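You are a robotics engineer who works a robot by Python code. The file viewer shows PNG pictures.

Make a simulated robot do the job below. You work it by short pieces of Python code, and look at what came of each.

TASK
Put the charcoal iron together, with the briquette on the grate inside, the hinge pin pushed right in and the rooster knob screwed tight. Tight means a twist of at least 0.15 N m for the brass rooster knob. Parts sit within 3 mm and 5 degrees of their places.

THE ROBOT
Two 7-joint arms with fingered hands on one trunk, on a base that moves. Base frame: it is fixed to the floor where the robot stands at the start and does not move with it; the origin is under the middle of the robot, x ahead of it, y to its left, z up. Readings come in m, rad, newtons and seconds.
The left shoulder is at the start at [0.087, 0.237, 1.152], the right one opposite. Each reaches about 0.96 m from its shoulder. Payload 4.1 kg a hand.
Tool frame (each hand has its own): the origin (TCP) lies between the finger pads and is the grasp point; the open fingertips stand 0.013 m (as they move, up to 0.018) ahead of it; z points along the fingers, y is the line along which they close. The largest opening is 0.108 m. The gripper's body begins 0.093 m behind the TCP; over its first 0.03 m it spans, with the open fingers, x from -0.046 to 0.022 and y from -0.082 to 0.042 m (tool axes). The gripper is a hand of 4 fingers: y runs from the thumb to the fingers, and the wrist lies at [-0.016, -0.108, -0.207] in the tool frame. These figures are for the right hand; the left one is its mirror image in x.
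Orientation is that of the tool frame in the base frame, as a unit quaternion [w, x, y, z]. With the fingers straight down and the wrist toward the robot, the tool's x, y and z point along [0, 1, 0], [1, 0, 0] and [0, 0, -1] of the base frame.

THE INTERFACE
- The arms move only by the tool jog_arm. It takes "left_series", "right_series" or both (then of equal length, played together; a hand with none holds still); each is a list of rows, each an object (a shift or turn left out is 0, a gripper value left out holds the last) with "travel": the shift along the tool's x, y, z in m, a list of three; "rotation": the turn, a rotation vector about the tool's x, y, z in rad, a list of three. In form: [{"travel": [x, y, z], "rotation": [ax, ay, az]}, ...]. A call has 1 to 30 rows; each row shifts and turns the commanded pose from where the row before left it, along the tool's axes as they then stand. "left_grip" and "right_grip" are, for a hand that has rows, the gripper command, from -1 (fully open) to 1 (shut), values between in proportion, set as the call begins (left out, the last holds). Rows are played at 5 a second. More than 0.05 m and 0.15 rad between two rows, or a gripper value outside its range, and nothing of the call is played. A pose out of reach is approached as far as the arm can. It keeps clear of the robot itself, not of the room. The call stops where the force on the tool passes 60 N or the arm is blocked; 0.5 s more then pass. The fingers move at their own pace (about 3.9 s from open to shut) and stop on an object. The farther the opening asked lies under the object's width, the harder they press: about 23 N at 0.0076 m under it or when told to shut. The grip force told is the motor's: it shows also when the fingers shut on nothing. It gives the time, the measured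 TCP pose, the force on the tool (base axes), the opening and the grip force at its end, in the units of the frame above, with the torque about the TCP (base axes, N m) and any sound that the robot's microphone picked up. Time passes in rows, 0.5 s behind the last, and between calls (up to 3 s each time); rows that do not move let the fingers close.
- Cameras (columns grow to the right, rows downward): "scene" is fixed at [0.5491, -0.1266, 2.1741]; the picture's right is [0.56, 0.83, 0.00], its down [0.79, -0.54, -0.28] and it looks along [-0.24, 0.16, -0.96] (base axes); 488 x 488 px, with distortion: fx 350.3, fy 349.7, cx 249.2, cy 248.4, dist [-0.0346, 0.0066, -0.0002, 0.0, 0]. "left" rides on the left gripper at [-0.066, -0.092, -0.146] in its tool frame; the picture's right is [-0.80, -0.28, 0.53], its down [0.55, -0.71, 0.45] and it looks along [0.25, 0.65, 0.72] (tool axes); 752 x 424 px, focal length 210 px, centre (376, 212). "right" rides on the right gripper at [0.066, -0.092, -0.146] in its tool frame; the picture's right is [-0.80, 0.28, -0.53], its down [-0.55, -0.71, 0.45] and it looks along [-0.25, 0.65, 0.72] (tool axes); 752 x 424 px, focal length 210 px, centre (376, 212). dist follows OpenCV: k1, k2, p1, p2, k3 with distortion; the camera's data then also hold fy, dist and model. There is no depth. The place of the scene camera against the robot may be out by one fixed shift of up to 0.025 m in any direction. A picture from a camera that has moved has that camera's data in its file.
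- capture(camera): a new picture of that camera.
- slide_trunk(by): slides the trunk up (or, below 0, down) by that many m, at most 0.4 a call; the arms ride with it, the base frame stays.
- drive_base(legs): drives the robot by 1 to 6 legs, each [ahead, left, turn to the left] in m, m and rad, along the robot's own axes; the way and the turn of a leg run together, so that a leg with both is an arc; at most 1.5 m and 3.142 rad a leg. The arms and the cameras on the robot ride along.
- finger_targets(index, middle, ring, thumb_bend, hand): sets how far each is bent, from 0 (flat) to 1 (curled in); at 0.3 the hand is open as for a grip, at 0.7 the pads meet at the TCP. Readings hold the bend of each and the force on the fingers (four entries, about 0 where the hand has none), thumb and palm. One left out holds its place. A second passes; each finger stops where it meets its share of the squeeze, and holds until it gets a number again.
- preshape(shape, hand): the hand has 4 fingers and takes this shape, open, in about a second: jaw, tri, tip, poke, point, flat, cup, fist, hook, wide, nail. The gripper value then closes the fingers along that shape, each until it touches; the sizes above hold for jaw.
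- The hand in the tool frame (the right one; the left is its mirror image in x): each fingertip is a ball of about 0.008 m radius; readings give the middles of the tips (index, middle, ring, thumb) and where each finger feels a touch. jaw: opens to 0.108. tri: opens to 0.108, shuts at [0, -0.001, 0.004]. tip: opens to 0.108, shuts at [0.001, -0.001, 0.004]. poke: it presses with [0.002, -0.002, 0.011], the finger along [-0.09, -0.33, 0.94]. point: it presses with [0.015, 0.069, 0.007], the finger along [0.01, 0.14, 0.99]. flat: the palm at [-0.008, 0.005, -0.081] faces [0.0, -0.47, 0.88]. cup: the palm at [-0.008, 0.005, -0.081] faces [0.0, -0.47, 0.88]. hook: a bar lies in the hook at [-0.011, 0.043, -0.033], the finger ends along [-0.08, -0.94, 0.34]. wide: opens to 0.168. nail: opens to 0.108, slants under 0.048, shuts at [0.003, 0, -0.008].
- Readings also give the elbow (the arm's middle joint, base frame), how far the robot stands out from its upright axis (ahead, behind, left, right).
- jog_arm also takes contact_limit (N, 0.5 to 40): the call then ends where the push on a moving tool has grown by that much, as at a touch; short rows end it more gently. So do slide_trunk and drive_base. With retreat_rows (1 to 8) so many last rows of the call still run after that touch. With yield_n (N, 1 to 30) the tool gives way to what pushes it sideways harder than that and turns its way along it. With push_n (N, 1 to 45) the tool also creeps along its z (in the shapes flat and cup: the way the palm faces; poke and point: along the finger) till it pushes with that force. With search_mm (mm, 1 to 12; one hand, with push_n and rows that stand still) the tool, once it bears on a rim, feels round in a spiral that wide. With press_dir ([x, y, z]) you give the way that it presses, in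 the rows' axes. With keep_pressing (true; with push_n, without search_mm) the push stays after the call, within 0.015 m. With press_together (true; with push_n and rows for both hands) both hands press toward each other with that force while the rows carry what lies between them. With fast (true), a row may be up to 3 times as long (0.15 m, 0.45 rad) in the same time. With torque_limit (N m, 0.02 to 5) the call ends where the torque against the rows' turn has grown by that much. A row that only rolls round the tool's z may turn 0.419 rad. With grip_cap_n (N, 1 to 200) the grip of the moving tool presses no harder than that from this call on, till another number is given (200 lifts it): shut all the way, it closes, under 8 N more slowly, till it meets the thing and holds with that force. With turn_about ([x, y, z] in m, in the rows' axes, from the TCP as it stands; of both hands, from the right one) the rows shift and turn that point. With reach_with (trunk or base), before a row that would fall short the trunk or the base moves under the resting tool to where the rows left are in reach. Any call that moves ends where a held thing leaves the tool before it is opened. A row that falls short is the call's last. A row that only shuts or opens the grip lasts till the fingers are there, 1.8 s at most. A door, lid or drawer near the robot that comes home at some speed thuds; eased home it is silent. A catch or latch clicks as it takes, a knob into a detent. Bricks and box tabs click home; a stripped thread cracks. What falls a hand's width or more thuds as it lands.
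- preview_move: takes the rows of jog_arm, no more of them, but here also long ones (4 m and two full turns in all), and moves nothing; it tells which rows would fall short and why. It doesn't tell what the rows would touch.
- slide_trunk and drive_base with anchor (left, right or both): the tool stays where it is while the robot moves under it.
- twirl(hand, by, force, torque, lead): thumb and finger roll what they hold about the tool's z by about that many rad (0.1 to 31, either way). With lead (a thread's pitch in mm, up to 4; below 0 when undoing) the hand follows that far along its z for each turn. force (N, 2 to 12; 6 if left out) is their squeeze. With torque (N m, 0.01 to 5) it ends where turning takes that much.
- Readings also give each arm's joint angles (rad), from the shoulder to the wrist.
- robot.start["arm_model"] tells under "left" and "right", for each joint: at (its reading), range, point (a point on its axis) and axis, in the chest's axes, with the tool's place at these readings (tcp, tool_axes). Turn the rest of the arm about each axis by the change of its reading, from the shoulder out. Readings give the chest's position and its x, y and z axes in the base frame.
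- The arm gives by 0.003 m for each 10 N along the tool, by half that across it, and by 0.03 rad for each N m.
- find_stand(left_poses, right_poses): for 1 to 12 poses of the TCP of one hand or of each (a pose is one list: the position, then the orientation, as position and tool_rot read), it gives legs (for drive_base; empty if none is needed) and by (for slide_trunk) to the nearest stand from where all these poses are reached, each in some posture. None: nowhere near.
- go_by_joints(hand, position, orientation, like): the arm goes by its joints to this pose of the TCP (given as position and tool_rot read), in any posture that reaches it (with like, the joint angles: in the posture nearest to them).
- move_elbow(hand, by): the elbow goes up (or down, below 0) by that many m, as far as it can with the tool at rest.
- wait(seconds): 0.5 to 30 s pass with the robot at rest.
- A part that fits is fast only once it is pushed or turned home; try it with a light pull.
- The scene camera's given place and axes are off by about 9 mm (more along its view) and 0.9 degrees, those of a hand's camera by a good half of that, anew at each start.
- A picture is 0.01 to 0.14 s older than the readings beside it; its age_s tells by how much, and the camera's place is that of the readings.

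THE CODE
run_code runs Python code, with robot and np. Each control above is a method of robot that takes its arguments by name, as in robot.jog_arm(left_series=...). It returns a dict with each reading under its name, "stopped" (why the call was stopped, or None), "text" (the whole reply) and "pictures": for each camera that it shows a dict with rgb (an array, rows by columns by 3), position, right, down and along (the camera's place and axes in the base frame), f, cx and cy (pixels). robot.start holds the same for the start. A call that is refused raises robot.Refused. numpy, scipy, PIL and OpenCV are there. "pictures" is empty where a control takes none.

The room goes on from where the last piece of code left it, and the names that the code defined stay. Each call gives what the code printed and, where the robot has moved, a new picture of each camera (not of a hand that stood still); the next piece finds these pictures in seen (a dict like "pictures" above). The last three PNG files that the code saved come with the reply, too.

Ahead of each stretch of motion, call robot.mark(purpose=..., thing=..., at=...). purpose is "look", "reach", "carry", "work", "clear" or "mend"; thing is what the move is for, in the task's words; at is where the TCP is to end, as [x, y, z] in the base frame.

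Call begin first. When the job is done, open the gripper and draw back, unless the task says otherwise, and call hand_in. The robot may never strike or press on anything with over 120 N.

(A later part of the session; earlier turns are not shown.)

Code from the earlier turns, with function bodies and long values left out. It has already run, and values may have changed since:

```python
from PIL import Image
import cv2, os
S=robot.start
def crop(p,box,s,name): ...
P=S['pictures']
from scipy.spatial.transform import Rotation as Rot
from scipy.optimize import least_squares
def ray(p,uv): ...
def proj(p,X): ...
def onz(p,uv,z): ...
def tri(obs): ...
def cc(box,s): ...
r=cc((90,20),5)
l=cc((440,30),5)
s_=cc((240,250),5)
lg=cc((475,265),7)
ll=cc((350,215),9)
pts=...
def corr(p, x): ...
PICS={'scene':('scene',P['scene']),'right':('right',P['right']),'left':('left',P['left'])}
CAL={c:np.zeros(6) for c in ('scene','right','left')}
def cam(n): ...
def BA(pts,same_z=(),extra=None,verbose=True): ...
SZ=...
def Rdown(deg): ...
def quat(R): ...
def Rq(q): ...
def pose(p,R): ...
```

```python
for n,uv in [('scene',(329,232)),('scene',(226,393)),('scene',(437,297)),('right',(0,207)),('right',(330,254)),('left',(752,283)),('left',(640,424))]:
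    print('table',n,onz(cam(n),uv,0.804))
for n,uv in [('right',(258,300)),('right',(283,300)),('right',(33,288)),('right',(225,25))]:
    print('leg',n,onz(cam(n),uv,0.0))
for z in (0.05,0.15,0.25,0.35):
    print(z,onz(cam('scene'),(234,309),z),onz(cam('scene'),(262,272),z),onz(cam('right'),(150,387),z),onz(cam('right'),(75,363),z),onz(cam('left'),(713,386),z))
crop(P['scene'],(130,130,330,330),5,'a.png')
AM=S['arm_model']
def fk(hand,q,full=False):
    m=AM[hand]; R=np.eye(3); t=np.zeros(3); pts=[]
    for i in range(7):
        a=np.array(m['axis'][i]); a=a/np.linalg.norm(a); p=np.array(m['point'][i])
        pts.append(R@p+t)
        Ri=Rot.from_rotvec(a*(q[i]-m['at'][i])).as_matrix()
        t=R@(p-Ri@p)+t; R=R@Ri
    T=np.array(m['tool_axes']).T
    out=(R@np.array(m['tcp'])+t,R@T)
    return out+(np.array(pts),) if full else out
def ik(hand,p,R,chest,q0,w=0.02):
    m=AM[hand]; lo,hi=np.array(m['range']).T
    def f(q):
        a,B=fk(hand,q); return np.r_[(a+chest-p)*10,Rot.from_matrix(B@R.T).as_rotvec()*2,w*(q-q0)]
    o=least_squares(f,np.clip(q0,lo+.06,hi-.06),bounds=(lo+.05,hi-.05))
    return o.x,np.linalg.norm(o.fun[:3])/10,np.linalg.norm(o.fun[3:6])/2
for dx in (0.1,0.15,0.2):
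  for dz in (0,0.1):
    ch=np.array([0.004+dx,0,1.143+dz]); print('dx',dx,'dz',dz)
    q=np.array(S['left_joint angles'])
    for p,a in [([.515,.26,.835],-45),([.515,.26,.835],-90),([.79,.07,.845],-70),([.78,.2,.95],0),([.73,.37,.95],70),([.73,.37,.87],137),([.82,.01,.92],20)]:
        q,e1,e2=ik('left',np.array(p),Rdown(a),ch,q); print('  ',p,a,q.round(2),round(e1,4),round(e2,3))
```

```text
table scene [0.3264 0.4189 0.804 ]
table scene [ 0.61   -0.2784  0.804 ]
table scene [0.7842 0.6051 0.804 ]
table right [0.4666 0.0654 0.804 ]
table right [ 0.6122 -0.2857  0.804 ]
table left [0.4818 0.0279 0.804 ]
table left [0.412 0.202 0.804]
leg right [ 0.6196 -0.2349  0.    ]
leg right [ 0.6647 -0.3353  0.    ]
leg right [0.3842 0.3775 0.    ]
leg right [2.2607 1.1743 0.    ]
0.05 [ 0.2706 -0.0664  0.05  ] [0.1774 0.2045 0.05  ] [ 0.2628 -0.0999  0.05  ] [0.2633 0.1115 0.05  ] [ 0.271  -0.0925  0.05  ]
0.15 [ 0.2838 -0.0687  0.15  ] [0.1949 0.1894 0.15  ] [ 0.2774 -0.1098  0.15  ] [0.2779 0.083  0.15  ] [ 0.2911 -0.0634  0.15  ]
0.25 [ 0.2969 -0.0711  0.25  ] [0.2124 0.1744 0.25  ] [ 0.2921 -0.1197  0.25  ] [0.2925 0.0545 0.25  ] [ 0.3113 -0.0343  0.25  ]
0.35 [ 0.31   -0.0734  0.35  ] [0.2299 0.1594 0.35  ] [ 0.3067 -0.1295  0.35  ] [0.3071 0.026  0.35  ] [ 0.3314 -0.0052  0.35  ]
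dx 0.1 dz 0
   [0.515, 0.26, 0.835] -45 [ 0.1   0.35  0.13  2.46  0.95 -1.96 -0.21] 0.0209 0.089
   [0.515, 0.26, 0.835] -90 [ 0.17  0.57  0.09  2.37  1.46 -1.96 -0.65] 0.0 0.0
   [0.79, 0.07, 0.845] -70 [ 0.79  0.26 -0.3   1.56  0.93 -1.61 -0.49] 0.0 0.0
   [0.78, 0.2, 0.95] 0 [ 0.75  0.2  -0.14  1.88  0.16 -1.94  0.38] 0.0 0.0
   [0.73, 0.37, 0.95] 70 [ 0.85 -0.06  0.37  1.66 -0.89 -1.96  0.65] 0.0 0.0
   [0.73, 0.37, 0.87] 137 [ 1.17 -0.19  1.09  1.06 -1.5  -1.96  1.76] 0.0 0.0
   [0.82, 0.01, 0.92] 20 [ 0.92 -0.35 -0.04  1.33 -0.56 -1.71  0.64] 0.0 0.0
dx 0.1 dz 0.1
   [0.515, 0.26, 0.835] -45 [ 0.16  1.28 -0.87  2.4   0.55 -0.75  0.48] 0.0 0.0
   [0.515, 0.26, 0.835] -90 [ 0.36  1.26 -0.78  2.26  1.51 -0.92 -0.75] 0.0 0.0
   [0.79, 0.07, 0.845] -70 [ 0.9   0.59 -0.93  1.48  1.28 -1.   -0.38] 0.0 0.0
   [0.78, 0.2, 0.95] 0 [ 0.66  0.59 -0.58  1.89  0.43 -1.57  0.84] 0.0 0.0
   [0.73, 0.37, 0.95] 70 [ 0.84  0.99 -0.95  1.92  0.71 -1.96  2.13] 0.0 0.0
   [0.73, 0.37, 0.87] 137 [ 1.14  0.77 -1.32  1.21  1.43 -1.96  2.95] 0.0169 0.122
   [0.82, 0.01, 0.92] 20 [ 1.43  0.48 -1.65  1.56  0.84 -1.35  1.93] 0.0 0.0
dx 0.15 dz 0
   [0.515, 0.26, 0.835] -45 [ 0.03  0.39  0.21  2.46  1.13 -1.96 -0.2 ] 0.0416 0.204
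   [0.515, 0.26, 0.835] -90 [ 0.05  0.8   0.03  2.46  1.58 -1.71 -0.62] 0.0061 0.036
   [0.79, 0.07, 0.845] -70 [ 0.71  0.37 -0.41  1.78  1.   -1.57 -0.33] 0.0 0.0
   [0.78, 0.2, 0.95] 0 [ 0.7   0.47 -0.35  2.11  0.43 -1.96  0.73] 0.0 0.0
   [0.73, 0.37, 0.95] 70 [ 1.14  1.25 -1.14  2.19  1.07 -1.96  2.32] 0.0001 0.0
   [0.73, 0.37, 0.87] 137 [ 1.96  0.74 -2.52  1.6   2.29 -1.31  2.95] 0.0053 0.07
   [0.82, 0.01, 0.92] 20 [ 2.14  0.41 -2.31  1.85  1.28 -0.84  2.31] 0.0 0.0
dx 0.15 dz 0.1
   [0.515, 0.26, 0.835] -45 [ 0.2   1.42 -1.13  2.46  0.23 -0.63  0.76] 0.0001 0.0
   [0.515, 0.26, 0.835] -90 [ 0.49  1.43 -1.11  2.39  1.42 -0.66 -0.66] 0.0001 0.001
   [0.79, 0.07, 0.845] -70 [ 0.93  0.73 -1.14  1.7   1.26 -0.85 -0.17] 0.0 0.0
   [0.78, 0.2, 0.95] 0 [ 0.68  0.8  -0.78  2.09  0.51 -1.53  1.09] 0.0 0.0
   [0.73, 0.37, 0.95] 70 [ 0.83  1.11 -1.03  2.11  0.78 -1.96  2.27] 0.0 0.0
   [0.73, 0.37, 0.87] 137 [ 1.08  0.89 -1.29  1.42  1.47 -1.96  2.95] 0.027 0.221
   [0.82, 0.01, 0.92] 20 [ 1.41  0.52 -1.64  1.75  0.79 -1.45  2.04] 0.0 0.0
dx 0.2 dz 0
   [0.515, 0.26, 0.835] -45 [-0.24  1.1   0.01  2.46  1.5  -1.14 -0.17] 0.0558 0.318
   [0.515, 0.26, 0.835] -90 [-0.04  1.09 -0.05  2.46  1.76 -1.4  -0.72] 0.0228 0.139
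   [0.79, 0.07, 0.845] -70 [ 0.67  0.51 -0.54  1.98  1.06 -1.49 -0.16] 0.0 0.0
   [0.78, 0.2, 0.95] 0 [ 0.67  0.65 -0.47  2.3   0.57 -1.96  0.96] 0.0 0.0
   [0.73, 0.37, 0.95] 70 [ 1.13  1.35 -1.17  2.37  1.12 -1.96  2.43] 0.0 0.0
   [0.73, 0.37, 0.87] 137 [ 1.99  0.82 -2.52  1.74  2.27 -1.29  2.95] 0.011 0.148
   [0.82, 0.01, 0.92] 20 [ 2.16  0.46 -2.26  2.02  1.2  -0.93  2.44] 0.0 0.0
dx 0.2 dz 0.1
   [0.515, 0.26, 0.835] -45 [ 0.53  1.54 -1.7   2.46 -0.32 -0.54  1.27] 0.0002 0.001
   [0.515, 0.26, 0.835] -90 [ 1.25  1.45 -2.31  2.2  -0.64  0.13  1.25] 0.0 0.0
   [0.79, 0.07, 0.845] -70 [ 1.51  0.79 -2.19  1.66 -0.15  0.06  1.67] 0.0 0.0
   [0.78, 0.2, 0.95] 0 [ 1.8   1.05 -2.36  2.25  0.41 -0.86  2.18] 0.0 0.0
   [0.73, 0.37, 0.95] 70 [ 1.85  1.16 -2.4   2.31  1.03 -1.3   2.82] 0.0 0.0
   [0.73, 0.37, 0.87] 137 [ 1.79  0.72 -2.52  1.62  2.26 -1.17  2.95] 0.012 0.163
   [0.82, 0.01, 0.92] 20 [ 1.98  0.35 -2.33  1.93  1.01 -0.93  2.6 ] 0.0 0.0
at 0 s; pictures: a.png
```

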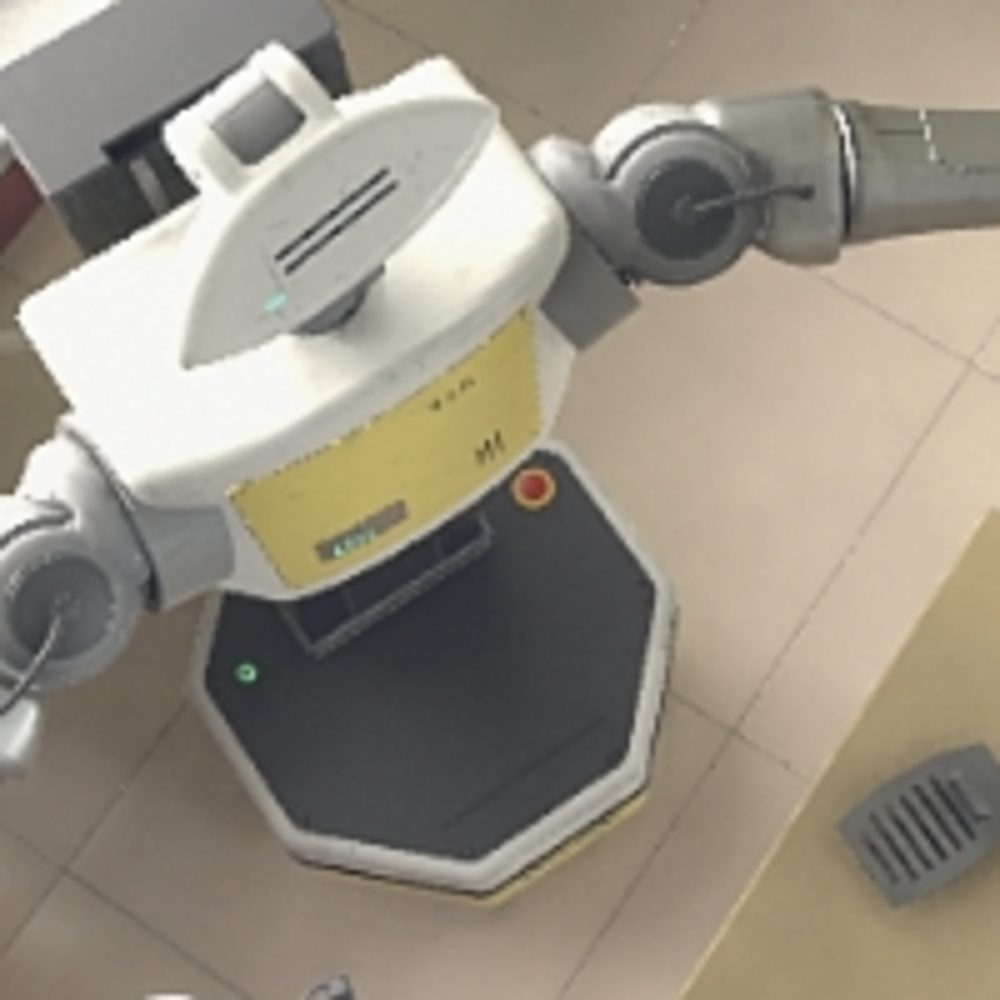

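```python
import time
def rows_from(p0,R0,poses):
    rows=[]
    for p,R in poses:
        p=np.array(p,float)
        rows.append(dict(travel=[float(a) for a in R0.T@(p-p0)],rotation=[float(a) for a in Rot.from_matrix(R0.T@R).as_rotvec()]))
        p0,R0=p,R
    return rows
ST=dict(S)
def cur(h): return np.array(ST[h+'_position'],float),Rq(ST[h+'_tool_rot'])
def Rz(d): return Rot.from_euler('z',d,degrees=True).as_matrix()
def Rax(ax,d): return Rot.from_rotvec(np.radians(d)*np.array(ax,float)/np.linalg.norm(ax)).as_matrix()
def Rhor(az,roll,pitch=0):
    # z along azimuth (pitched down), roll 0: y down
    a=np.radians(az); z=np.array([np.cos(a),np.sin(a),0]); y=np.array([0,0,-1.]); R=np.c_[np.cross(y,z),y,z]
    return R@Rax([1,0,0],-pitch)@Rax([0,0,1],roll)
print(Rhor(21,0),Rhor(21,90))
LS=[([.51,.255,.93],Rdown(-90)),([.51,.255,.84],Rdown(-90)),([.51,.255,.95],Rdown(-90)),([.793,.065,.93],Rdown(-69)),([.793,.065,.845],Rdown(-69)),([.793,.065,.95],Rdown(-69)),
    ([.76,.25,.98],Rdown(35)),([.735,.385,.95],Rdown(137)),([.735,.385,.865],Rdown(137)),([.735,.385,.97],Rdown(137)),([.82,0,.97],Rdown(21)),([.82,0,.92],Rdown(21))]
RS=[([.75,-.169,.92],Rdown(60)),([.75,-.169,.82],Rdown(60)),([.815,0,.93],Rdown(111)),([.815,0,.84],Rdown(111)),([.815,0,.95],Rdown(111)),([.642,.061,.95],Rdown(100)),([.642,.061,.872],Rdown(100)),([.642,.061,.96],Rdown(100)),
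    ([.72,-.10,.92],Rhor(21,60)),([.735,-.095,.872],Rhor(21,60)),([.80,-.07,.872],Rhor(21,60)),([.75,-.09,.95],Rhor(21,60)),([.85,-.14,.92],Rdown(90)),([.85,-.14,.83],Rdown(90)),([.775,.111,.95],Rdown(60)),([.775,.111,.89],Rdown(60))]
def prev(h,seq,stand=(0,0,0,0)):
    x,y,hd,dz=stand; M=Rz(-hd)
    seq=[(M@(np.array(p)-[x,y,dz]),M@R) for p,R in seq]
    return robot.preview_move(**{h+'_series':rows_from(*cur(h),seq)})
t=time.time()
for st in [(0.12,0,0,0),(0.12,0.03,20,0.0),(0.15,0,20,0.05)]:
    print(st); print(' L',prev('left',LS,st)['text']); print(' R',prev('right',RS,st)['text'])
print(time.time()-t)
```

```text
[[ 0.3584  0.      0.9336]
 [-0.9336  0.      0.3584]
 [ 0.     -1.      0.    ]] [[ 0.     -0.3584  0.9336]
 [-0.      0.9336  0.3584]
 [-1.     -0.      0.    ]]
(0.12, 0, 0, 0)
 L every row is in reach
left fingertips at the last pose, as now bent (base frame): [[0.759, 0.015, 0.917], [0.753, 0.033, 0.917], [0.747, 0.05, 0.921], [0.64, -0.014, 0.919]]
 R right hand would fall short: row 1, 2, 3, 4, 5, 6, 7, 8, 9, 10, 11, 12, 13, 15 (row 1: joint 7 at its end (1 is at the shoulder); short by 0.07 m and 0.367 rad; another posture of the arm reaches the last pose; with reach_with the robot looks for a place from which the rows are in reach)
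right fingertips at the last pose, as now bent (base frame): [[0.676, 0.168, 0.887], [0.693, 0.159, 0.887], [0.709, 0.15, 0.891], [0.629, 0.054, 0.889]]
(0.12, 0.03, 20, 0.0)
 L left hand would fall short: row 11, 12 (row 11: the arm would meet the other arm; short by 0.066 m and 0.349 rad; the last pose is in reach with the trunk moved by -0.15 m; with reach_with the robot looks for a place from which the rows are in reach)
left fingertips at the last pose, as now bent (base frame): [[0.708, -0.274, 0.917], [0.708, -0.255, 0.917], [0.708, -0.237, 0.921], [0.586, -0.26, 0.919]]
 R right hand would fall short: row 1, 2, 3, 4, 5, 6, 7, 8, 9, 10, 11, 12, 13, 14, 15 (row 1: joint 7 at its end (1 is at the shoulder); short by 0.068 m and 0.262 rad; another posture of the arm reaches the last pose; with reach_with the robot looks for a place from which the rows are in reach)
right fingertips at the last pose, as now bent (base frame): [[0.683, -0.102, 0.887], [0.696, -0.116, 0.887], [0.708, -0.13, 0.891], [0.6, -0.193, 0.888]]
(0.15, 0, 20, 0.05)
 L left hand would fall short: row 11 (row 11: the arm would meet the other arm; short by 0.021 m and 0.105 rad; another posture of the arm reaches the last pose; with reach_with the robot looks for a place from which the rows are in reach)
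left fingertips at the last pose, as now bent (base frame): [[0.69, -0.236, 0.867], [0.69, -0.217, 0.867], [0.69, -0.199, 0.871], [0.568, -0.222, 0.869]]
 R right hand would fall short: row 1, 2, 3, 4, 5, 6, 7, 8, 9, 10, 11, 12, 13, 14 (row 1: joint 7 at its end (1 is at the shoulder); short by 0.058 m and 0.209 rad; another posture of the arm reaches the last pose; with reach_with the robot looks for a place from which the rows are in reach)
right fingertips at the last pose, as now bent (base frame): [[0.665, -0.064, 0.837], [0.678, -0.078, 0.837], [0.69, -0.091, 0.841], [0.582, -0.154, 0.838]]
2.4629130363464355
at 0 s; pictures: scene
```

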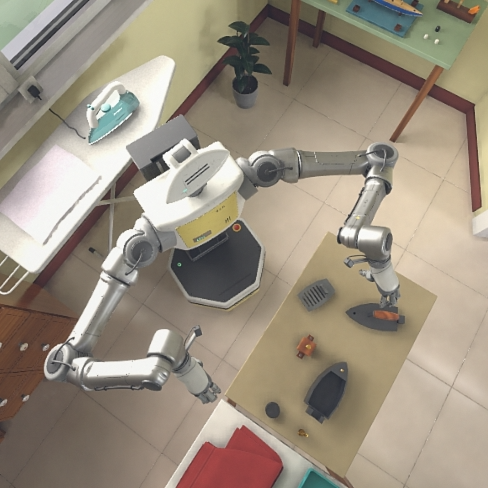

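```python
RS=[([.75,-.169,.92],Rdown(-60)),([.75,-.169,.82],Rdown(-60)),([.815,0,.93],Rdown(-69)),([.815,0,.84],Rdown(-69)),([.815,0,.95],Rdown(-69)),([.642,.061,.95],Rdown(-69)),([.642,.061,.872],Rdown(-69)),([.642,.061,.96],Rdown(-69)),
    ([.72,-.10,.92],Rhor(21,0)),([.735,-.095,.872],Rhor(21,0)),([.80,-.07,.872],Rhor(21,0)),([.75,-.09,.95],Rhor(21,0)),([.85,-.14,.92],Rdown(-60)),([.85,-.14,.83],Rdown(-60)),([.775,.111,.95],Rdown(20)),([.775,.111,.89],Rdown(20)),([.775,.111,.89],Rdown(-40)),([.775,.111,.89],Rdown(-100))]
for st in [(0.12,0,0,0),(0.16,0.05,0,0),(0.16,0.03,20,0.0),(0.2,-0.05,22,0.0),(0.22,-0.1,30,0.0),(0.18,0,30,0.0),(0.2,-0.05,22,0.08),(0.2,-0.05,22,-0.08)]:
    print(st); print(' L',prev('left',LS,st)['text'].split('\n')[0]); print(' R',prev('right',RS,st)['text'].split('\n')[0])
```

```text
(0.12, 0, 0, 0)
 L every row is in reach
 R right hand would fall short: row 18 (row 18: the arm would meet the robot's body; short by 0.0 m and 0.262 rad; no clear posture reaches the last pose from here; it does with the base 0.1 m ahead and 0.0 to the left; it does with the tool turned by [0.157, -0.209, 0.0] rad about the base axes; with reach_with the robot looks for a place from which the rows are in reach)
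(0.16, 0.05, 0, 0)
 L left hand would fall short: row 1, 2, 3, 4, 9, 10 (row 1: joint 4 at its end (1 is at the shoulder); short by 0.148 m and 0.785 rad; another posture of the arm reaches the last pose; with reach_with the robot looks for a place from which the rows are in reach)
 R every row is in reach
(0.16, 0.03, 20, 0.0)
 L left hand would fall short: row 11, 12 (row 11: the arm would meet the other arm; short by 0.038 m and 0.192 rad; the last pose is in reach with the trunk moved by 0.1 m; with reach_with the robot looks for a place from which the rows are in reach)
 R right hand would fall short: row 9, 10 (row 9: joint 4 at its end (1 is at the shoulder); short by 0.044 m and 0.524 rad; another posture of the arm reaches the last pose; with reach_with the robot looks for a place from which the rows are in reach)
(0.2, -0.05, 22, 0.0)
 L every row is in reach
 R right hand would fall short: row 9, 10, 11, 12, 13 (row 9: joint 4 at its end (1 is at the shoulder); short by 0.061 m and 0.698 rad; another posture of the arm reaches the last pose; with reach_with the robot looks for a place from which the rows are in reach)
(0.22, -0.1, 30, 0.0)
 L every row is in reach
 R right hand would fall short: row 9, 10, 11, 12, 13 (row 9: joint 4 at its end (1 is at the shoulder); short by 0.07 m and 0.803 rad; another posture of the arm reaches the last pose; with reach_with the robot looks for a place from which the rows are in reach)
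(0.18, 0, 30, 0.0)
 L left hand would fall short: row 11, 12 (row 11: the arm would meet the other arm; short by 0.156 m and 0.785 rad; the last pose is in reach with the trunk moved by 0.15 m; with reach_with the robot looks for a place from which the rows are in reach)
 R right hand would fall short: row 9, 10, 11, 12, 13 (row 9: joint 4, 6 at its end (1 is at the shoulder); short by 0.087 m and 0.995 rad; another posture of the arm reaches the last pose; with reach_with the robot looks for a place from which the rows are in reach)
(0.2, -0.05, 22, 0.08)
 L every row is in reach
 R right hand would fall short: row 9, 10, 11, 12, 13 (row 9: joint 4 at its end (1 is at the shoulder); short by 0.047 m and 0.541 rad; another posture of the arm reaches the last pose; with reach_with the robot looks for a place from which the rows are in reach)
(0.2, -0.05, 22, -0.08)
 L every row is in reach
 R right hand would fall short: row 9, 10, 11, 12, 13 (row 9: joint 4 at its end (1 is at the shoulder); short by 0.06 m and 0.681 rad; another posture of the arm reaches the last pose; with reach_with the robot looks for a place from which the rows are in reach)
at 0 s; pictures: scene
```

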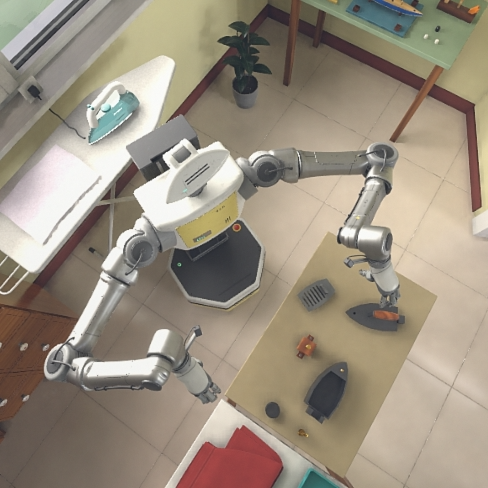

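```python
def upd(r,show=True,hands=('left','right')):
    for k,v in r.items():
        if k not in('pictures',): ST[k]=v
    if show:
        print('t',r.get('time_s'),'stopped:',r.get('stopped'))
        for h in hands:
            if h+'_position' in r: print(' ',h,r[h+'_position'],r[h+'_tool_rot'],'F',r[h+'_ft_force'],'T',r[h+'_ft_torque'],'w',r[h+'_grip_width'],'g',r[h+'_gripper_force'],r[h+'_finger forces'])
        for k in r:
            if k not in S: print('  ',k,':',r[k])
    return r
STATE={}
def snap(c,name):
    r=robot.capture(camera=c); p=r['pictures'][c]; PICS[name]=(c,p); STATE[name]=dict(ST); return p
robot.mark(purpose='reach',thing='grate',at=[0.719,0.307,1.052])
r0=upd(robot.drive_base(legs=[[0.12,0,0]]))
print(r0['text'])
snap('left','l1');snap('right','r1');snap('scene','s1')
```

```text
t 1.8 stopped: None
  left [0.721, 0.3092, 1.0526] [-0.001, 0.707, 0.707, -0.002] F [0.7, 0.8, 0.0] T [0.04, 0.02, 0.01] w 0.1075 g 0.0 [0.0, 0.0, 0.0, 0.0, 0.0, 0.0]
  right [0.6392, -0.2795, 1.0435] [-0.001, 0.708, 0.707, -0.002] F [0.0, 0.3, 0.0] T [0.01, 0.02, 0.02] w 0.1077 g 0.1 [0.0, 0.0, 0.0, 0.1, 0.0, 0.1]
time_s: 1.8
left_position: [0.721, 0.3092, 1.0526]
left_tool_rot: [-0.001, 0.707, 0.707, -0.002]
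left_ft_force: [0.7, 0.8, 0.0]
left_ft_torque: [0.04, 0.02, 0.01]
left_grip_width: 0.1075
left_gripper_force: 0.0
left_shape: jaw
left_bend: [0.3, 0.3, 0.3, 0.3]
left_finger forces: [0.0, 0.0, 0.0, 0.0, 0.0, 0.0]
left_fingertips: [[-0.009, 0.0608, 0.0037], [0.0093, 0.0609, 0.0047], [0.0281, 0.0621, -0.0003], [0.0066, -0.0612, 0.002]]
left_joint angles: [0.93, 1.304, -0.588, 2.253, 1.129, -1.529, 1.073]
left_elbow: [0.401, 0.5692, 1.1395]
right_position: [0.6392, -0.2795, 1.0435]
right_tool_rot: [-0.001, 0.708, 0.707, -0.002]
right_ft_force: [0.0, 0.3, 0.0]
right_ft_torque: [0.01, 0.02, 0.02]
right_grip_width: 0.1077
right_gripper_force: 0.1
right_shape: jaw
right_bend: [0.3, 0.3, 0.3, 0.3]
right_finger forces: [0.0, 0.0, 0.0, 0.1, 0.0, 0.1]
right_fingertips: [[0.0089, 0.0614, 0.0034], [-0.0099, 0.0616, 0.0038], [-0.028, 0.0618, 0.0001], [-0.0055, -0.0602, 0.0021]]
right_joint angles: [0.866, 1.295, -0.325, 2.159, -1.909, 1.655, -2.25]
right_elbow: [0.3925, -0.5734, 1.1323]
trunk travel left (down, up): [-0.65, 0.29]
robot x, y, heading: [0.1191, -0.0006, -0.001]
stands out: [0.683, 0.289, 0.644, 0.654]
chest position: [0.1256, -0.0003, 1.1425]
chest axes: [[1.0, 0.0, -0.0048], [0.0, 1.0, 0.0], [0.0048, 0.0, 1.0]]
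at 2 s; pictures: scene, right, left
```

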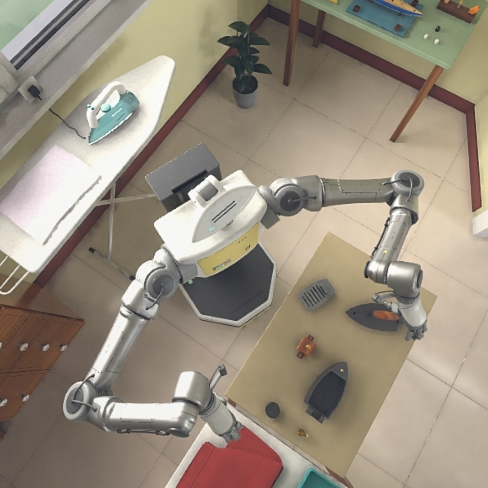

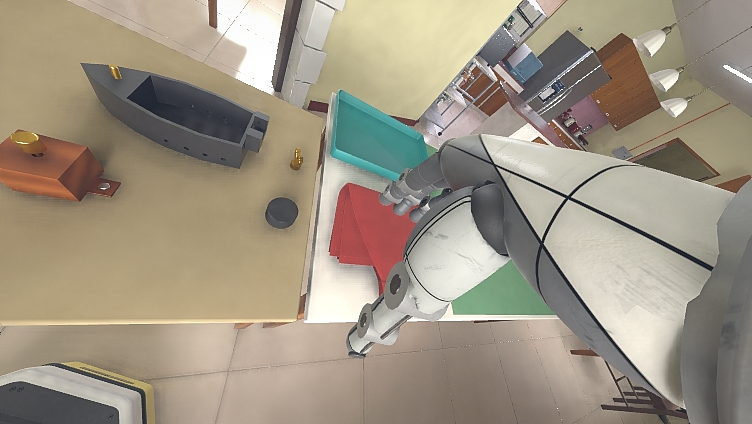

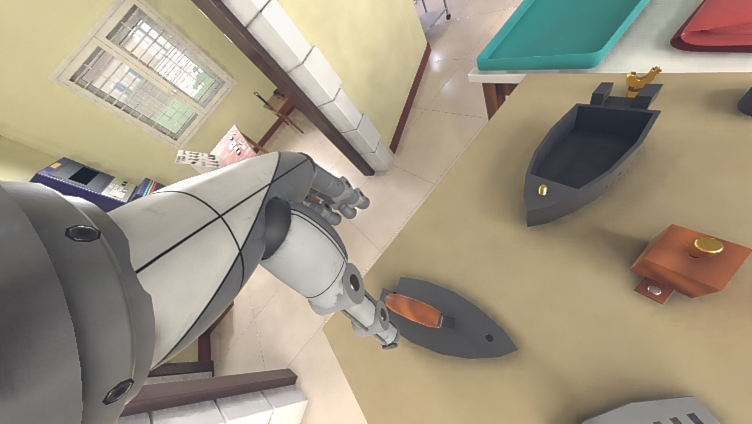

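```python
def snap(c,name,n=4):
    ps=[robot.capture(camera=c)['pictures'][c] for i in range(n)]
    p=dict(ps[-1]); p['rgb']=np.mean([q['rgb'].astype(float) for q in ps],0).round().astype(np.uint8)
    PICS[name]=(c,p); STATE[name]=dict(ST); return p
snap('left','l1');snap('right','r1');snap('scene','s1')
def zoom(n,box,s,name,gam=1.0,marks=None,lines=None):
    a=PICS[n][1]['rgb']
    if gam!=1: a=(255*(a/255.)**gam).astype(np.uint8)
    im=Image.fromarray(a).crop(box); im=np.array(im.resize((im.width*s,im.height*s),Image.BICUBIC))
    def px(X): return ((np.atleast_2d(proj(cam(n),X))-box[:2])*s-0.5).round().astype(int)
    if marks is not None:
        for u in px(np.array(marks)): cv2.drawMarker(im,tuple(u.tolist()),(255,0,0),cv2.MARKER_CROSS,9,1)
    for L in lines or []:
        cv2.polylines(im,[px(np.array(L)).reshape(-1,1,2).astype(np.int32)],False,(0,255,0),1,cv2.LINE_AA)
    Image.fromarray(im).save(name)
zoom('r1',(70,50,320,235),6,'a.png',0.8)
zoom('l1',(510,55,752,315),5,'b.png',0.8)
zoom('l1',(365,265,530,370),8,'c.png',0.8)
```

```text
at 2 s; pictures: a.png, b.png, c.png
```

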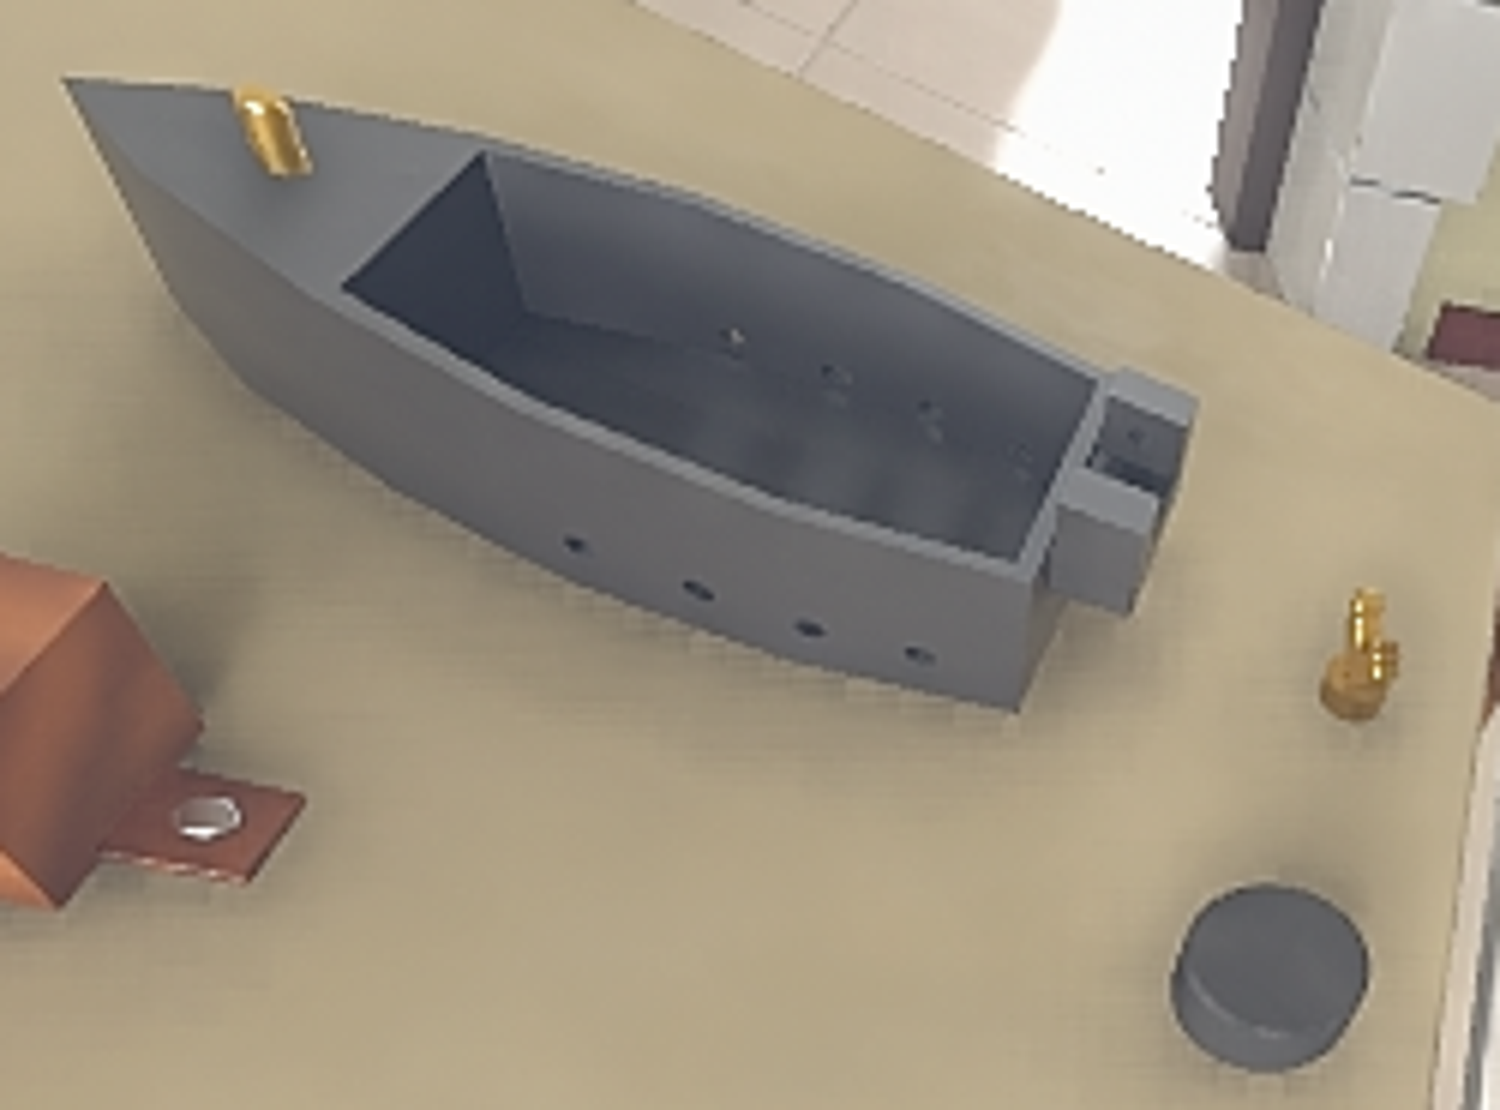

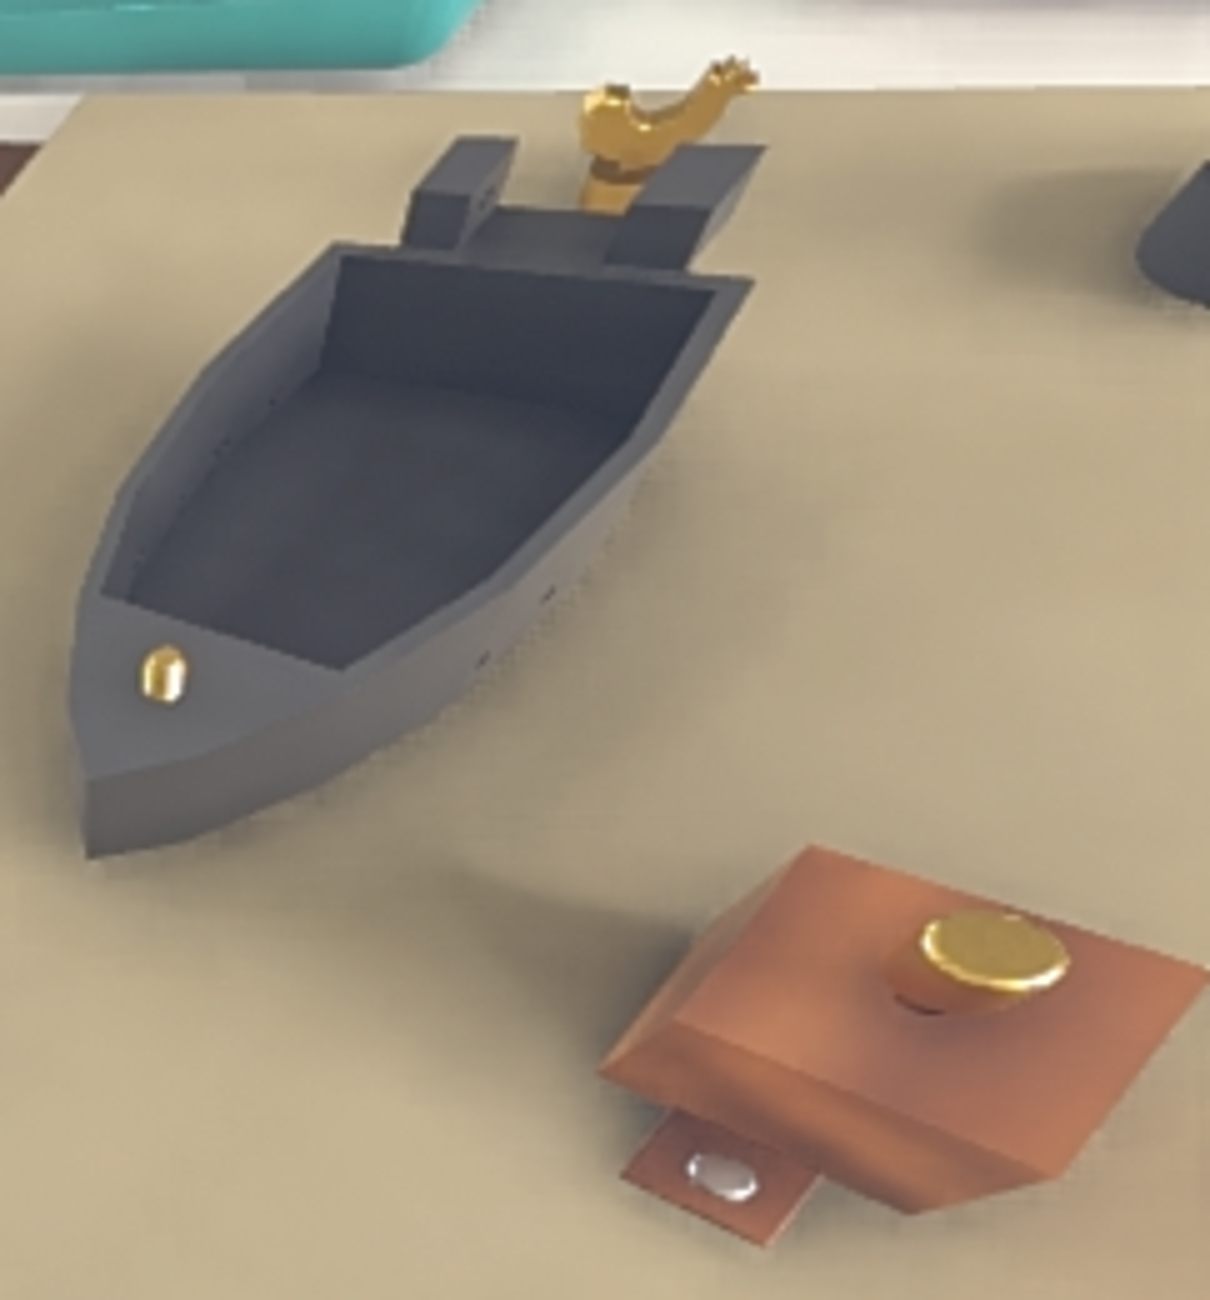

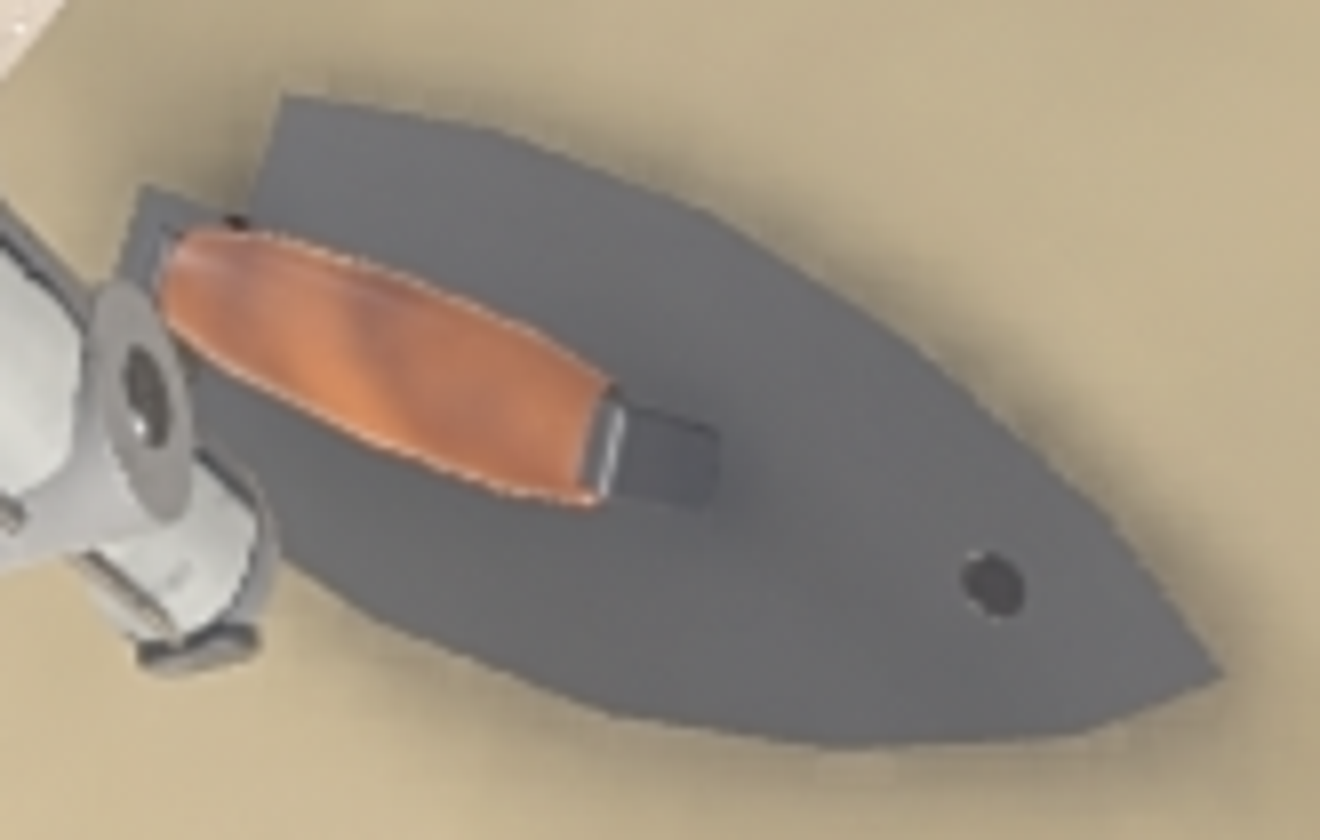

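```python
def add(n,conv,**kw):
    for k,v in kw.items(): pts.setdefault(k,{})[n]=conv(*v)
add('r1',cc((70,50),6),nosetop=(61,77),studtop=(257,100),cavFn=(341,287),cavFf=(485,151),cavBf=(1098,380),cavBn=(1018,563),backn=(1031,581),backbotn=(1018,712),cavFfb=(525,313),
    blk3=(106,581),blkb4=(58,908),blkb3=(205,726),briq=(1278,961),lugN_of=(1056,503),lugN_ob=(1148,533),lugN_ib=(1160,496),lugF_ob=(1199,398),lugF_of=(1122,367),lugF_ib=(1189,427),lugF_if=(1109,396),holeFi=(1137,437))
add('l1',cc((510,55),5),nosetop=(89,779),nosebot=(87,859),studtop=(165,661),cavFn=(343,671),cavFf=(100,593),cavBf=(339,254),cavBn=(716,291),backn=(755,280),backf=(332,241),
    blk3=(811,844),blk2=(673,1019),blk1=(1056,1178),blkb1=(915,1216),blkb2=(597,1074),pinhead=(994,951),lugN_of=(714,207),lugN_ob=(768,146),lugN_ib=(680,144),lugN_if=(634,205),lugF_ob=(458,137),lugF_of=(414,191),lugF_ib=(519,139),lugF_if=(475,194),holeFi=(486,198))
add('l1',cc((365,265),8),lidnose=(1226,676),lidhole=(994,584),lidb1=(283,94),postFt=(612,447),postFb=(716,470),lidlug1=(144,184))
add('left',ll,postFt=(520,298),postFb=(642,398))
add('left',l,cavBf=(415,266),cavBn=(657,275),blkb2=(556,878),lugN_of=(651,209),lugN_ob=(690,162),lugN_if=(596,208),lugF_ob=(490,167),lugF_of=(455,209),lugF_ib=(530,166),lugF_if=(495,209))
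add('right',r,cavBf=(996,362),cavBn=(956,471),backbotn=(940,588),blkb4=(397,658),lugF_ob=(1065,371),lugF_of=(1017,348),holeFi=(1030,398),cavFfb=(619,314))
del pts['backn']['scene']; del pts['blk1']['scene']
from scipy.sparse import lil_matrix
POFF={}
def cam(n): c,p=PICS[n]; return corr(p,CAL[c]+POFF.get(n,0))
def BA(pts,same_z=(),extra=None,verbose=True):
    names=[k for k in pts if len(pts[k])>1]; X0=[tri([(cam(c),uv) for c,uv in pts[k].items()])[0] for k in names]
    cs=['scene','right','left']; pn=sorted({n for k in names for n in pts[k]})
    idx={n:[i for i,k in enumerate(names) if n in pts[k]] for n in pn}; UV={n:np.array([pts[names[i]][n] for i in idx[n]]) for n in pn}
    o1=18+6*len(pn)
    def unpack(v): return {c:v[6*i:6*i+6] for i,c in enumerate(cs)},{n:v[18+6*i:24+6*i] for i,n in enumerate(pn)},v[o1:].reshape(-1,3)
    def f(v):
        C,O,XX=unpack(v); res=[]; X=dict(zip(names,XX))
        for n in pn:
            c,p=PICS[n]; e=np.ravel(proj(corr(p,C[c]+O[n]),XX[idx[n]])-UV[n])/0.35
            res.append(e/(1+(e/2)**2)**.25)
            res.append(O[n]/(np.array([.0007]*3+[.002]*3) if c!='scene' else 1e-4))
        res.append(C['scene']/np.array([.014,.014,.018,.01,.01,.01]))
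        for c in cs[1:]: res.append(C[c]/np.array([.003,.003,.004,.006,.006,.006]))
        for g in same_z:
            zs=np.array([X[k][2] for k in g if k in X]); res.append((zs-zs.mean())/0.0003)
        if extra: res.append(np.ravel(extra(C,X)))
        return np.concatenate(res)
    o=least_squares(f,np.r_[np.concatenate([CAL[c] for c in cs]),np.concatenate([POFF.get(n,np.zeros(6)) for n in pn]),np.ravel(X0)],x_scale=0.01,max_nfev=30)
    C,O,XX=unpack(o.x); CAL.update(C); POFF.update(O); X=dict(zip(names,XX))
    sd=np.sqrt(np.diag(np.linalg.inv(o.jac.T@o.jac)))
    for i,c in enumerate(cs): print(c,C[c],'sd',sd[6*i:6*i+6])
    for n in pn: print('  ',n,O[n])
    for i,k in enumerate(names):
        if verbose is True or (verbose and any(k.startswith(v) for v in verbose)):
            e={n:np.round(proj(cam(n),X[k])-uv,1) for n,uv in pts[k].items()}
            print(k,X[k],'sd',(sd[o1+3*i:o1+3+3*i]*1000).round(1),len(e),{n:a.tolist() for n,a in e.items() if abs(a).max()>0.6})
    return X
SZ=[['studbase','nosetop','cavFn','cavFf','backn','backf','cavBf','cavBn'],['blk1','blk2','blk3','blk4'],['gr1','gr2','gr3','gr4'],['lidnose','lidhole','lidb1','lidb2','postFb'],['nosebot','blkb1','blkb2','blkb3','blkb4','backbotn'],
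    [f'lug{a}_{b}' for a in 'NF' for b in ('of','ob','if','ib')]]
X=BA(pts,SZ)
```

```text
scene [ 0.007  -0.0066  0.0006  0.0032 -0.01    0.0042] sd [0.0078 0.0082 0.0073 0.0061 0.0056 0.0044]
right [-0.0029  0.0003  0.0061  0.002   0.0032  0.0086] sd [0.0025 0.0024 0.0029 0.0035 0.0035 0.0032]
left [-0.0005 -0.002  -0.0073  0.0009  0.0022  0.0026] sd [0.0025 0.0024 0.0029 0.0033 0.0039 0.0032]
   l1 [-0.0004  0.0005 -0.0002 -0.0001  0.0002  0.0011]
   left [ 0.0004 -0.0006 -0.0001  0.0002 -0.     -0.0008]
   r1 [-0.0002 -0.0006  0.0004  0.0006  0.0017  0.0008]
   right [ 0.0001  0.0006 -0.0002 -0.0004 -0.0014  0.0002]
   scene [ 0. -0.  0.  0. -0.  0.]
studtop [0.773  0.1078 0.8831] sd [3.3 2.5 3.5] 5 {}
studbase [0.7736 0.1079 0.8668] sd [3.4 2.5 3.5] 2 {'left': [0.2, -0.8]}
nosebot [0.7613 0.1397 0.8077] sd [3.4 2.6 3.8] 3 {}
nosetop [0.7609 0.1395 0.8672] sd [3.3 2.5 3.5] 4 {}
cavFn [0.7525 0.0757 0.8671] sd [3.2 2.4 3.5] 5 {}
cavFf [0.8102 0.0975 0.867 ] sd [3.5 2.5 3.5] 5 {}
backn [ 0.7889 -0.0613  0.867 ] sd [3.4 2.5 3.5] 4 {}
backf [ 0.8738 -0.0288  0.8673] sd [3.8 2.6 3.6] 4 {'right': [0.7, 0.9]}
pinhead [0.6411 0.0581 0.8822] sd [2.8 2.3 3.4] 4 {}
blk1 [0.6076 0.0725 0.8568] sd [2.8 2.3 3.5] 3 {}
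blk2 [0.6534 0.0906 0.8565] sd [2.9 2.4 3.5] 4 {}
blk3 [0.6721 0.0447 0.8567] sd [2.9 2.3 3.5] 5 {}
blk4 [0.6266 0.0261 0.8567] sd [2.8 2.3 3.5] 3 {'scene': [0.8, 0.6]}
blkb1 [0.6075 0.0718 0.8079] sd [2.8 2.4 3.8] 3 {}
briq [ 0.7468 -0.17    0.8332] sd [3.4 2.7 3.8] 4 {}
gr1 [0.5425 0.1467 0.8221] sd [2.8 2.6 4.6] 2 {}
gr2 [0.4655 0.149  0.8221] sd [2.7 2.6 4.6] 2 {}
gr3 [0.4784 0.2813 0.8221] sd [2.8 2.9 4.6] 2 {}
gr4 [0.5369 0.2791 0.8221] sd [2.9 2.9 4.6] 2 {}
lidnose [0.6228 0.2605 0.8192] sd [2.9 2.8 3.8] 3 {}
lidhole [0.6464 0.2861 0.8192] sd [3.  2.9 3.8] 3 {}
lidb1 [0.7917 0.3764 0.8192] sd [3.6 3.5 3.8] 3 {}
lidb2 [0.725  0.4377 0.8192] sd [3.5 3.8 3.8] 2 {}
cavBf [ 0.8683 -0.0267  0.867 ] sd [3.8 2.6 3.6] 4 {'left': [-0.7, 0.0]}
cavBn [ 0.7921 -0.0553  0.8669] sd [3.4 2.5 3.5] 4 {}
backbotn [ 0.7891 -0.062   0.8078] sd [3.6 2.5 3.8] 2 {}
cavFfb [0.8097 0.0979 0.8161] sd [4.6 3.9 5.3] 2 {'right': [-0.2, -1.0]}
blkb4 [0.6264 0.0263 0.8077] sd [2.9 2.4 3.8] 2 {}
lugN_of [ 0.8023 -0.0586  0.8855] sd [3.4 2.5 3.5] 3 {}
lugN_ob [ 0.81   -0.0785  0.8854] sd [3.5 2.5 3.5] 3 {}
lugN_ib [ 0.8245 -0.0728  0.8855] sd [3.5 2.5 3.5] 2 {}
lugF_ob [ 0.8674 -0.0567  0.8855] sd [3.7 2.6 3.5] 4 {}
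lugF_of [ 0.8599 -0.0374  0.8854] sd [3.7 2.5 3.5] 4 {}
lugF_ib [ 0.8549 -0.0617  0.8854] sd [3.7 2.6 3.5] 3 {}
lugF_if [ 0.8469 -0.0423  0.8854] sd [3.6 2.5 3.5] 3 {}
holeFi [ 0.8504 -0.0512  0.8752] sd [3.7 2.5 3.6] 3 {}
blkb2 [0.6533 0.091  0.8077] sd [3.  2.4 3.8] 2 {}
lugN_if [ 0.8163 -0.0533  0.8855] sd [3.5 2.5 3.5] 2 {}
postFt [0.6804 0.3221 0.8855] sd [3.  3.  3.9] 2 {}
postFb [0.6805 0.3224 0.8192] sd [3.1 3.1 3.8] 2 {}
at 2 s; pictures: none, as the robot has not moved
```

```python
from scipy.interpolate import PchipInterpolator
from scipy.spatial.transform import RotationSpline, Slerp
from scipy.ndimage import gaussian_filter1d
def path(p0,R0,wps,v=0.2,w=0.68,blend=0.06,ease=True):
    ps=[np.array(p0,float)]+[np.array(p,float) for p,R in wps]; Rs=[R0]+[R for p,R in wps]
    T=[0]
    for i in range(1,len(ps)):
        T.append(T[-1]+max(np.linalg.norm(ps[i]-ps[i-1])/v,Rot.from_matrix(Rs[i-1].T@Rs[i]).magnitude()/w,1e-3))
    T=np.array(T); tt=np.linspace(0,T[-1],600)
    PP=PchipInterpolator(T,np.array(ps))(tt) if len(ps)>2 else np.array([ps[0]+(ps[1]-ps[0])*t/T[-1] for t in tt])
    sl=Slerp(T,Rot.from_matrix(np.array(Rs))); RR=sl(np.clip(tt,0,T[-1]))
    dt=np.maximum(np.linalg.norm(np.diff(PP,axis=0),axis=1)/v,(RR[:-1].inv()*RR[1:]).magnitude()/w)+1e-9
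    s=np.r_[0,np.cumsum(dt)]
    n=max(1,int(np.ceil(s[-1]/0.2)))
    wt=np.ones(n)
    if ease and n>=2: wt=np.r_[0.35,0.7,np.ones(n-2),0.7,0.3]
    u=np.cumsum(wt)/wt.sum()*s[-1]; tu=np.clip(np.interp(u,s,tt),0,T[-1])
    return [(np.array([np.interp(t,tt,PP[:,k]) for k in range(3)]),sl([t]).as_matrix()[0]) for t in tu]
def pv(h,wps,**k):
    p0,R0=cur(h); ps=path(p0,R0,wps,**k); n=len(ps)
    if n>30: ps=[ps[i] for i in np.linspace(0,n-1,30).round().astype(int)]
    t=robot.preview_move(**{h+'_series':rows_from(p0,R0,ps)})['text'].split('\n')[0]; print(n,'rows:',t); return t.startswith('every row')
def go(h,wps,grip=None,v=0.2,w=0.68,ease=True,hold=0,show=True,**kw):
    p0,R0=cur(h); rows=rows_from(p0,R0,path(p0,R0,wps,v=v,w=w,ease=ease))+[{}]*hold
    for i in range(0,len(rows),30):
        a={h+'_series':rows[i:i+30]}
        if grip is not None and i==0: a[h+'_grip']=float(grip)
        r=upd(robot.jog_arm(**a,**kw),show,hands=(h,))
        if r['stopped']: break
    return r
def gv(w): return float(np.clip(1-2*w/0.108,-1,1))
for z in (0.84,0.85,0.86): print(onz(cam('left'),lg(302,417),z),onz(cam('left'),lg(463,656),z), onz(cam('scene'),s_(403,177),z),onz(cam('scene'),s_(435,217),z))
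wp=[([.63,.29,1.01],Rdown(-62)),([.507,.255,.925],Rdown(-92))]
if pv('left',wp):
    robot.mark(purpose='reach',thing='grate',at=[.507,.255,.925])
    upd(robot.preshape(shape='tri',hand='left'),hands=('left',))
    go('left',wp,grip=gv(0.04))
    print(ST['left_fingertips'],ST['left_joint angles'])
    snap('left','l2')
```

```text
[0.5253 0.2426 0.84  ] [0.4867 0.2432 0.84  ] [0.4878 0.2404 0.84  ] [0.5264 0.2415 0.84  ]
[0.5247 0.2426 0.85  ] [0.4872 0.2432 0.85  ] [0.4883 0.2377 0.85  ] [0.5266 0.2388 0.85  ]
[0.5242 0.2426 0.86  ] [0.4877 0.2432 0.86  ] [0.4887 0.235  0.86  ] [0.5267 0.2362 0.86  ]
15 rows: every row is in reach
t 2.6 stopped: None
  left [0.7188, 0.3087, 1.0518] [-0.001, 0.707, 0.707, -0.001] F [0.6, 1.3, 0.1] T [0.01, 0.01, 0.0] w 0.1056 g 0.1 [0.1, 0.0, 0.2, 0.0, 0.0, 0.1]
t 6.5 stopped: None
  left [0.5087, 0.2546, 0.925] [0.001, 1.0, -0.017, 0.001] F [-0.8, 0.7, -0.8] T [0.0, -0.01, 0.0] w 0.0393 g 0.2 [0.1, 0.1, 0.1, 0.0, 0.0, 0.0]
   left joints allow a turn about the tool's z of : [2.443, 0.0]
[[-0.0085, 0.0269, 0.0041], [0.0104, 0.0283, 0.0036], [0.0271, -0.0062, -0.0593], [0.002, -0.0291, 0.0037]] [0.389, 1.457, -0.29, 2.506, 1.922, -1.127, -0.578]
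at 7 s; pictures: scene, left
```

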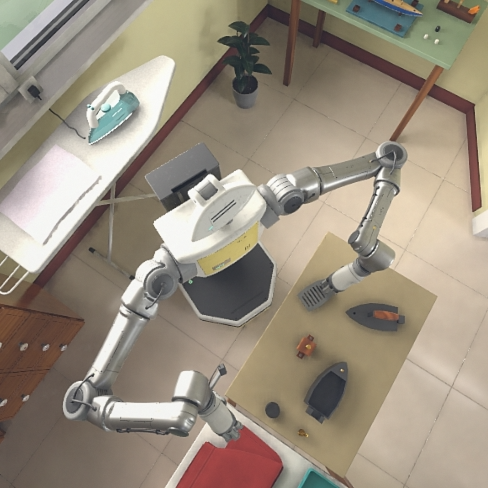

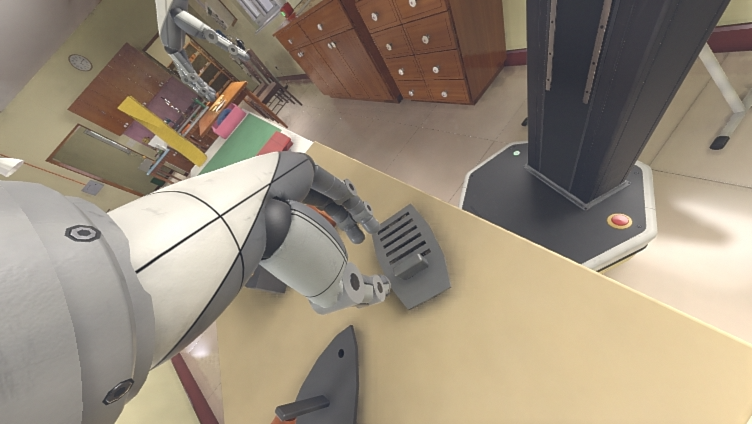

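```python
zoom('l2',(335,190,465,320),9,'a.png',0.8)
zoom('l2',(262,315,372,424),9,'b.png',0.8)
```

```text
at 7 s; pictures: a.png, b.png
```

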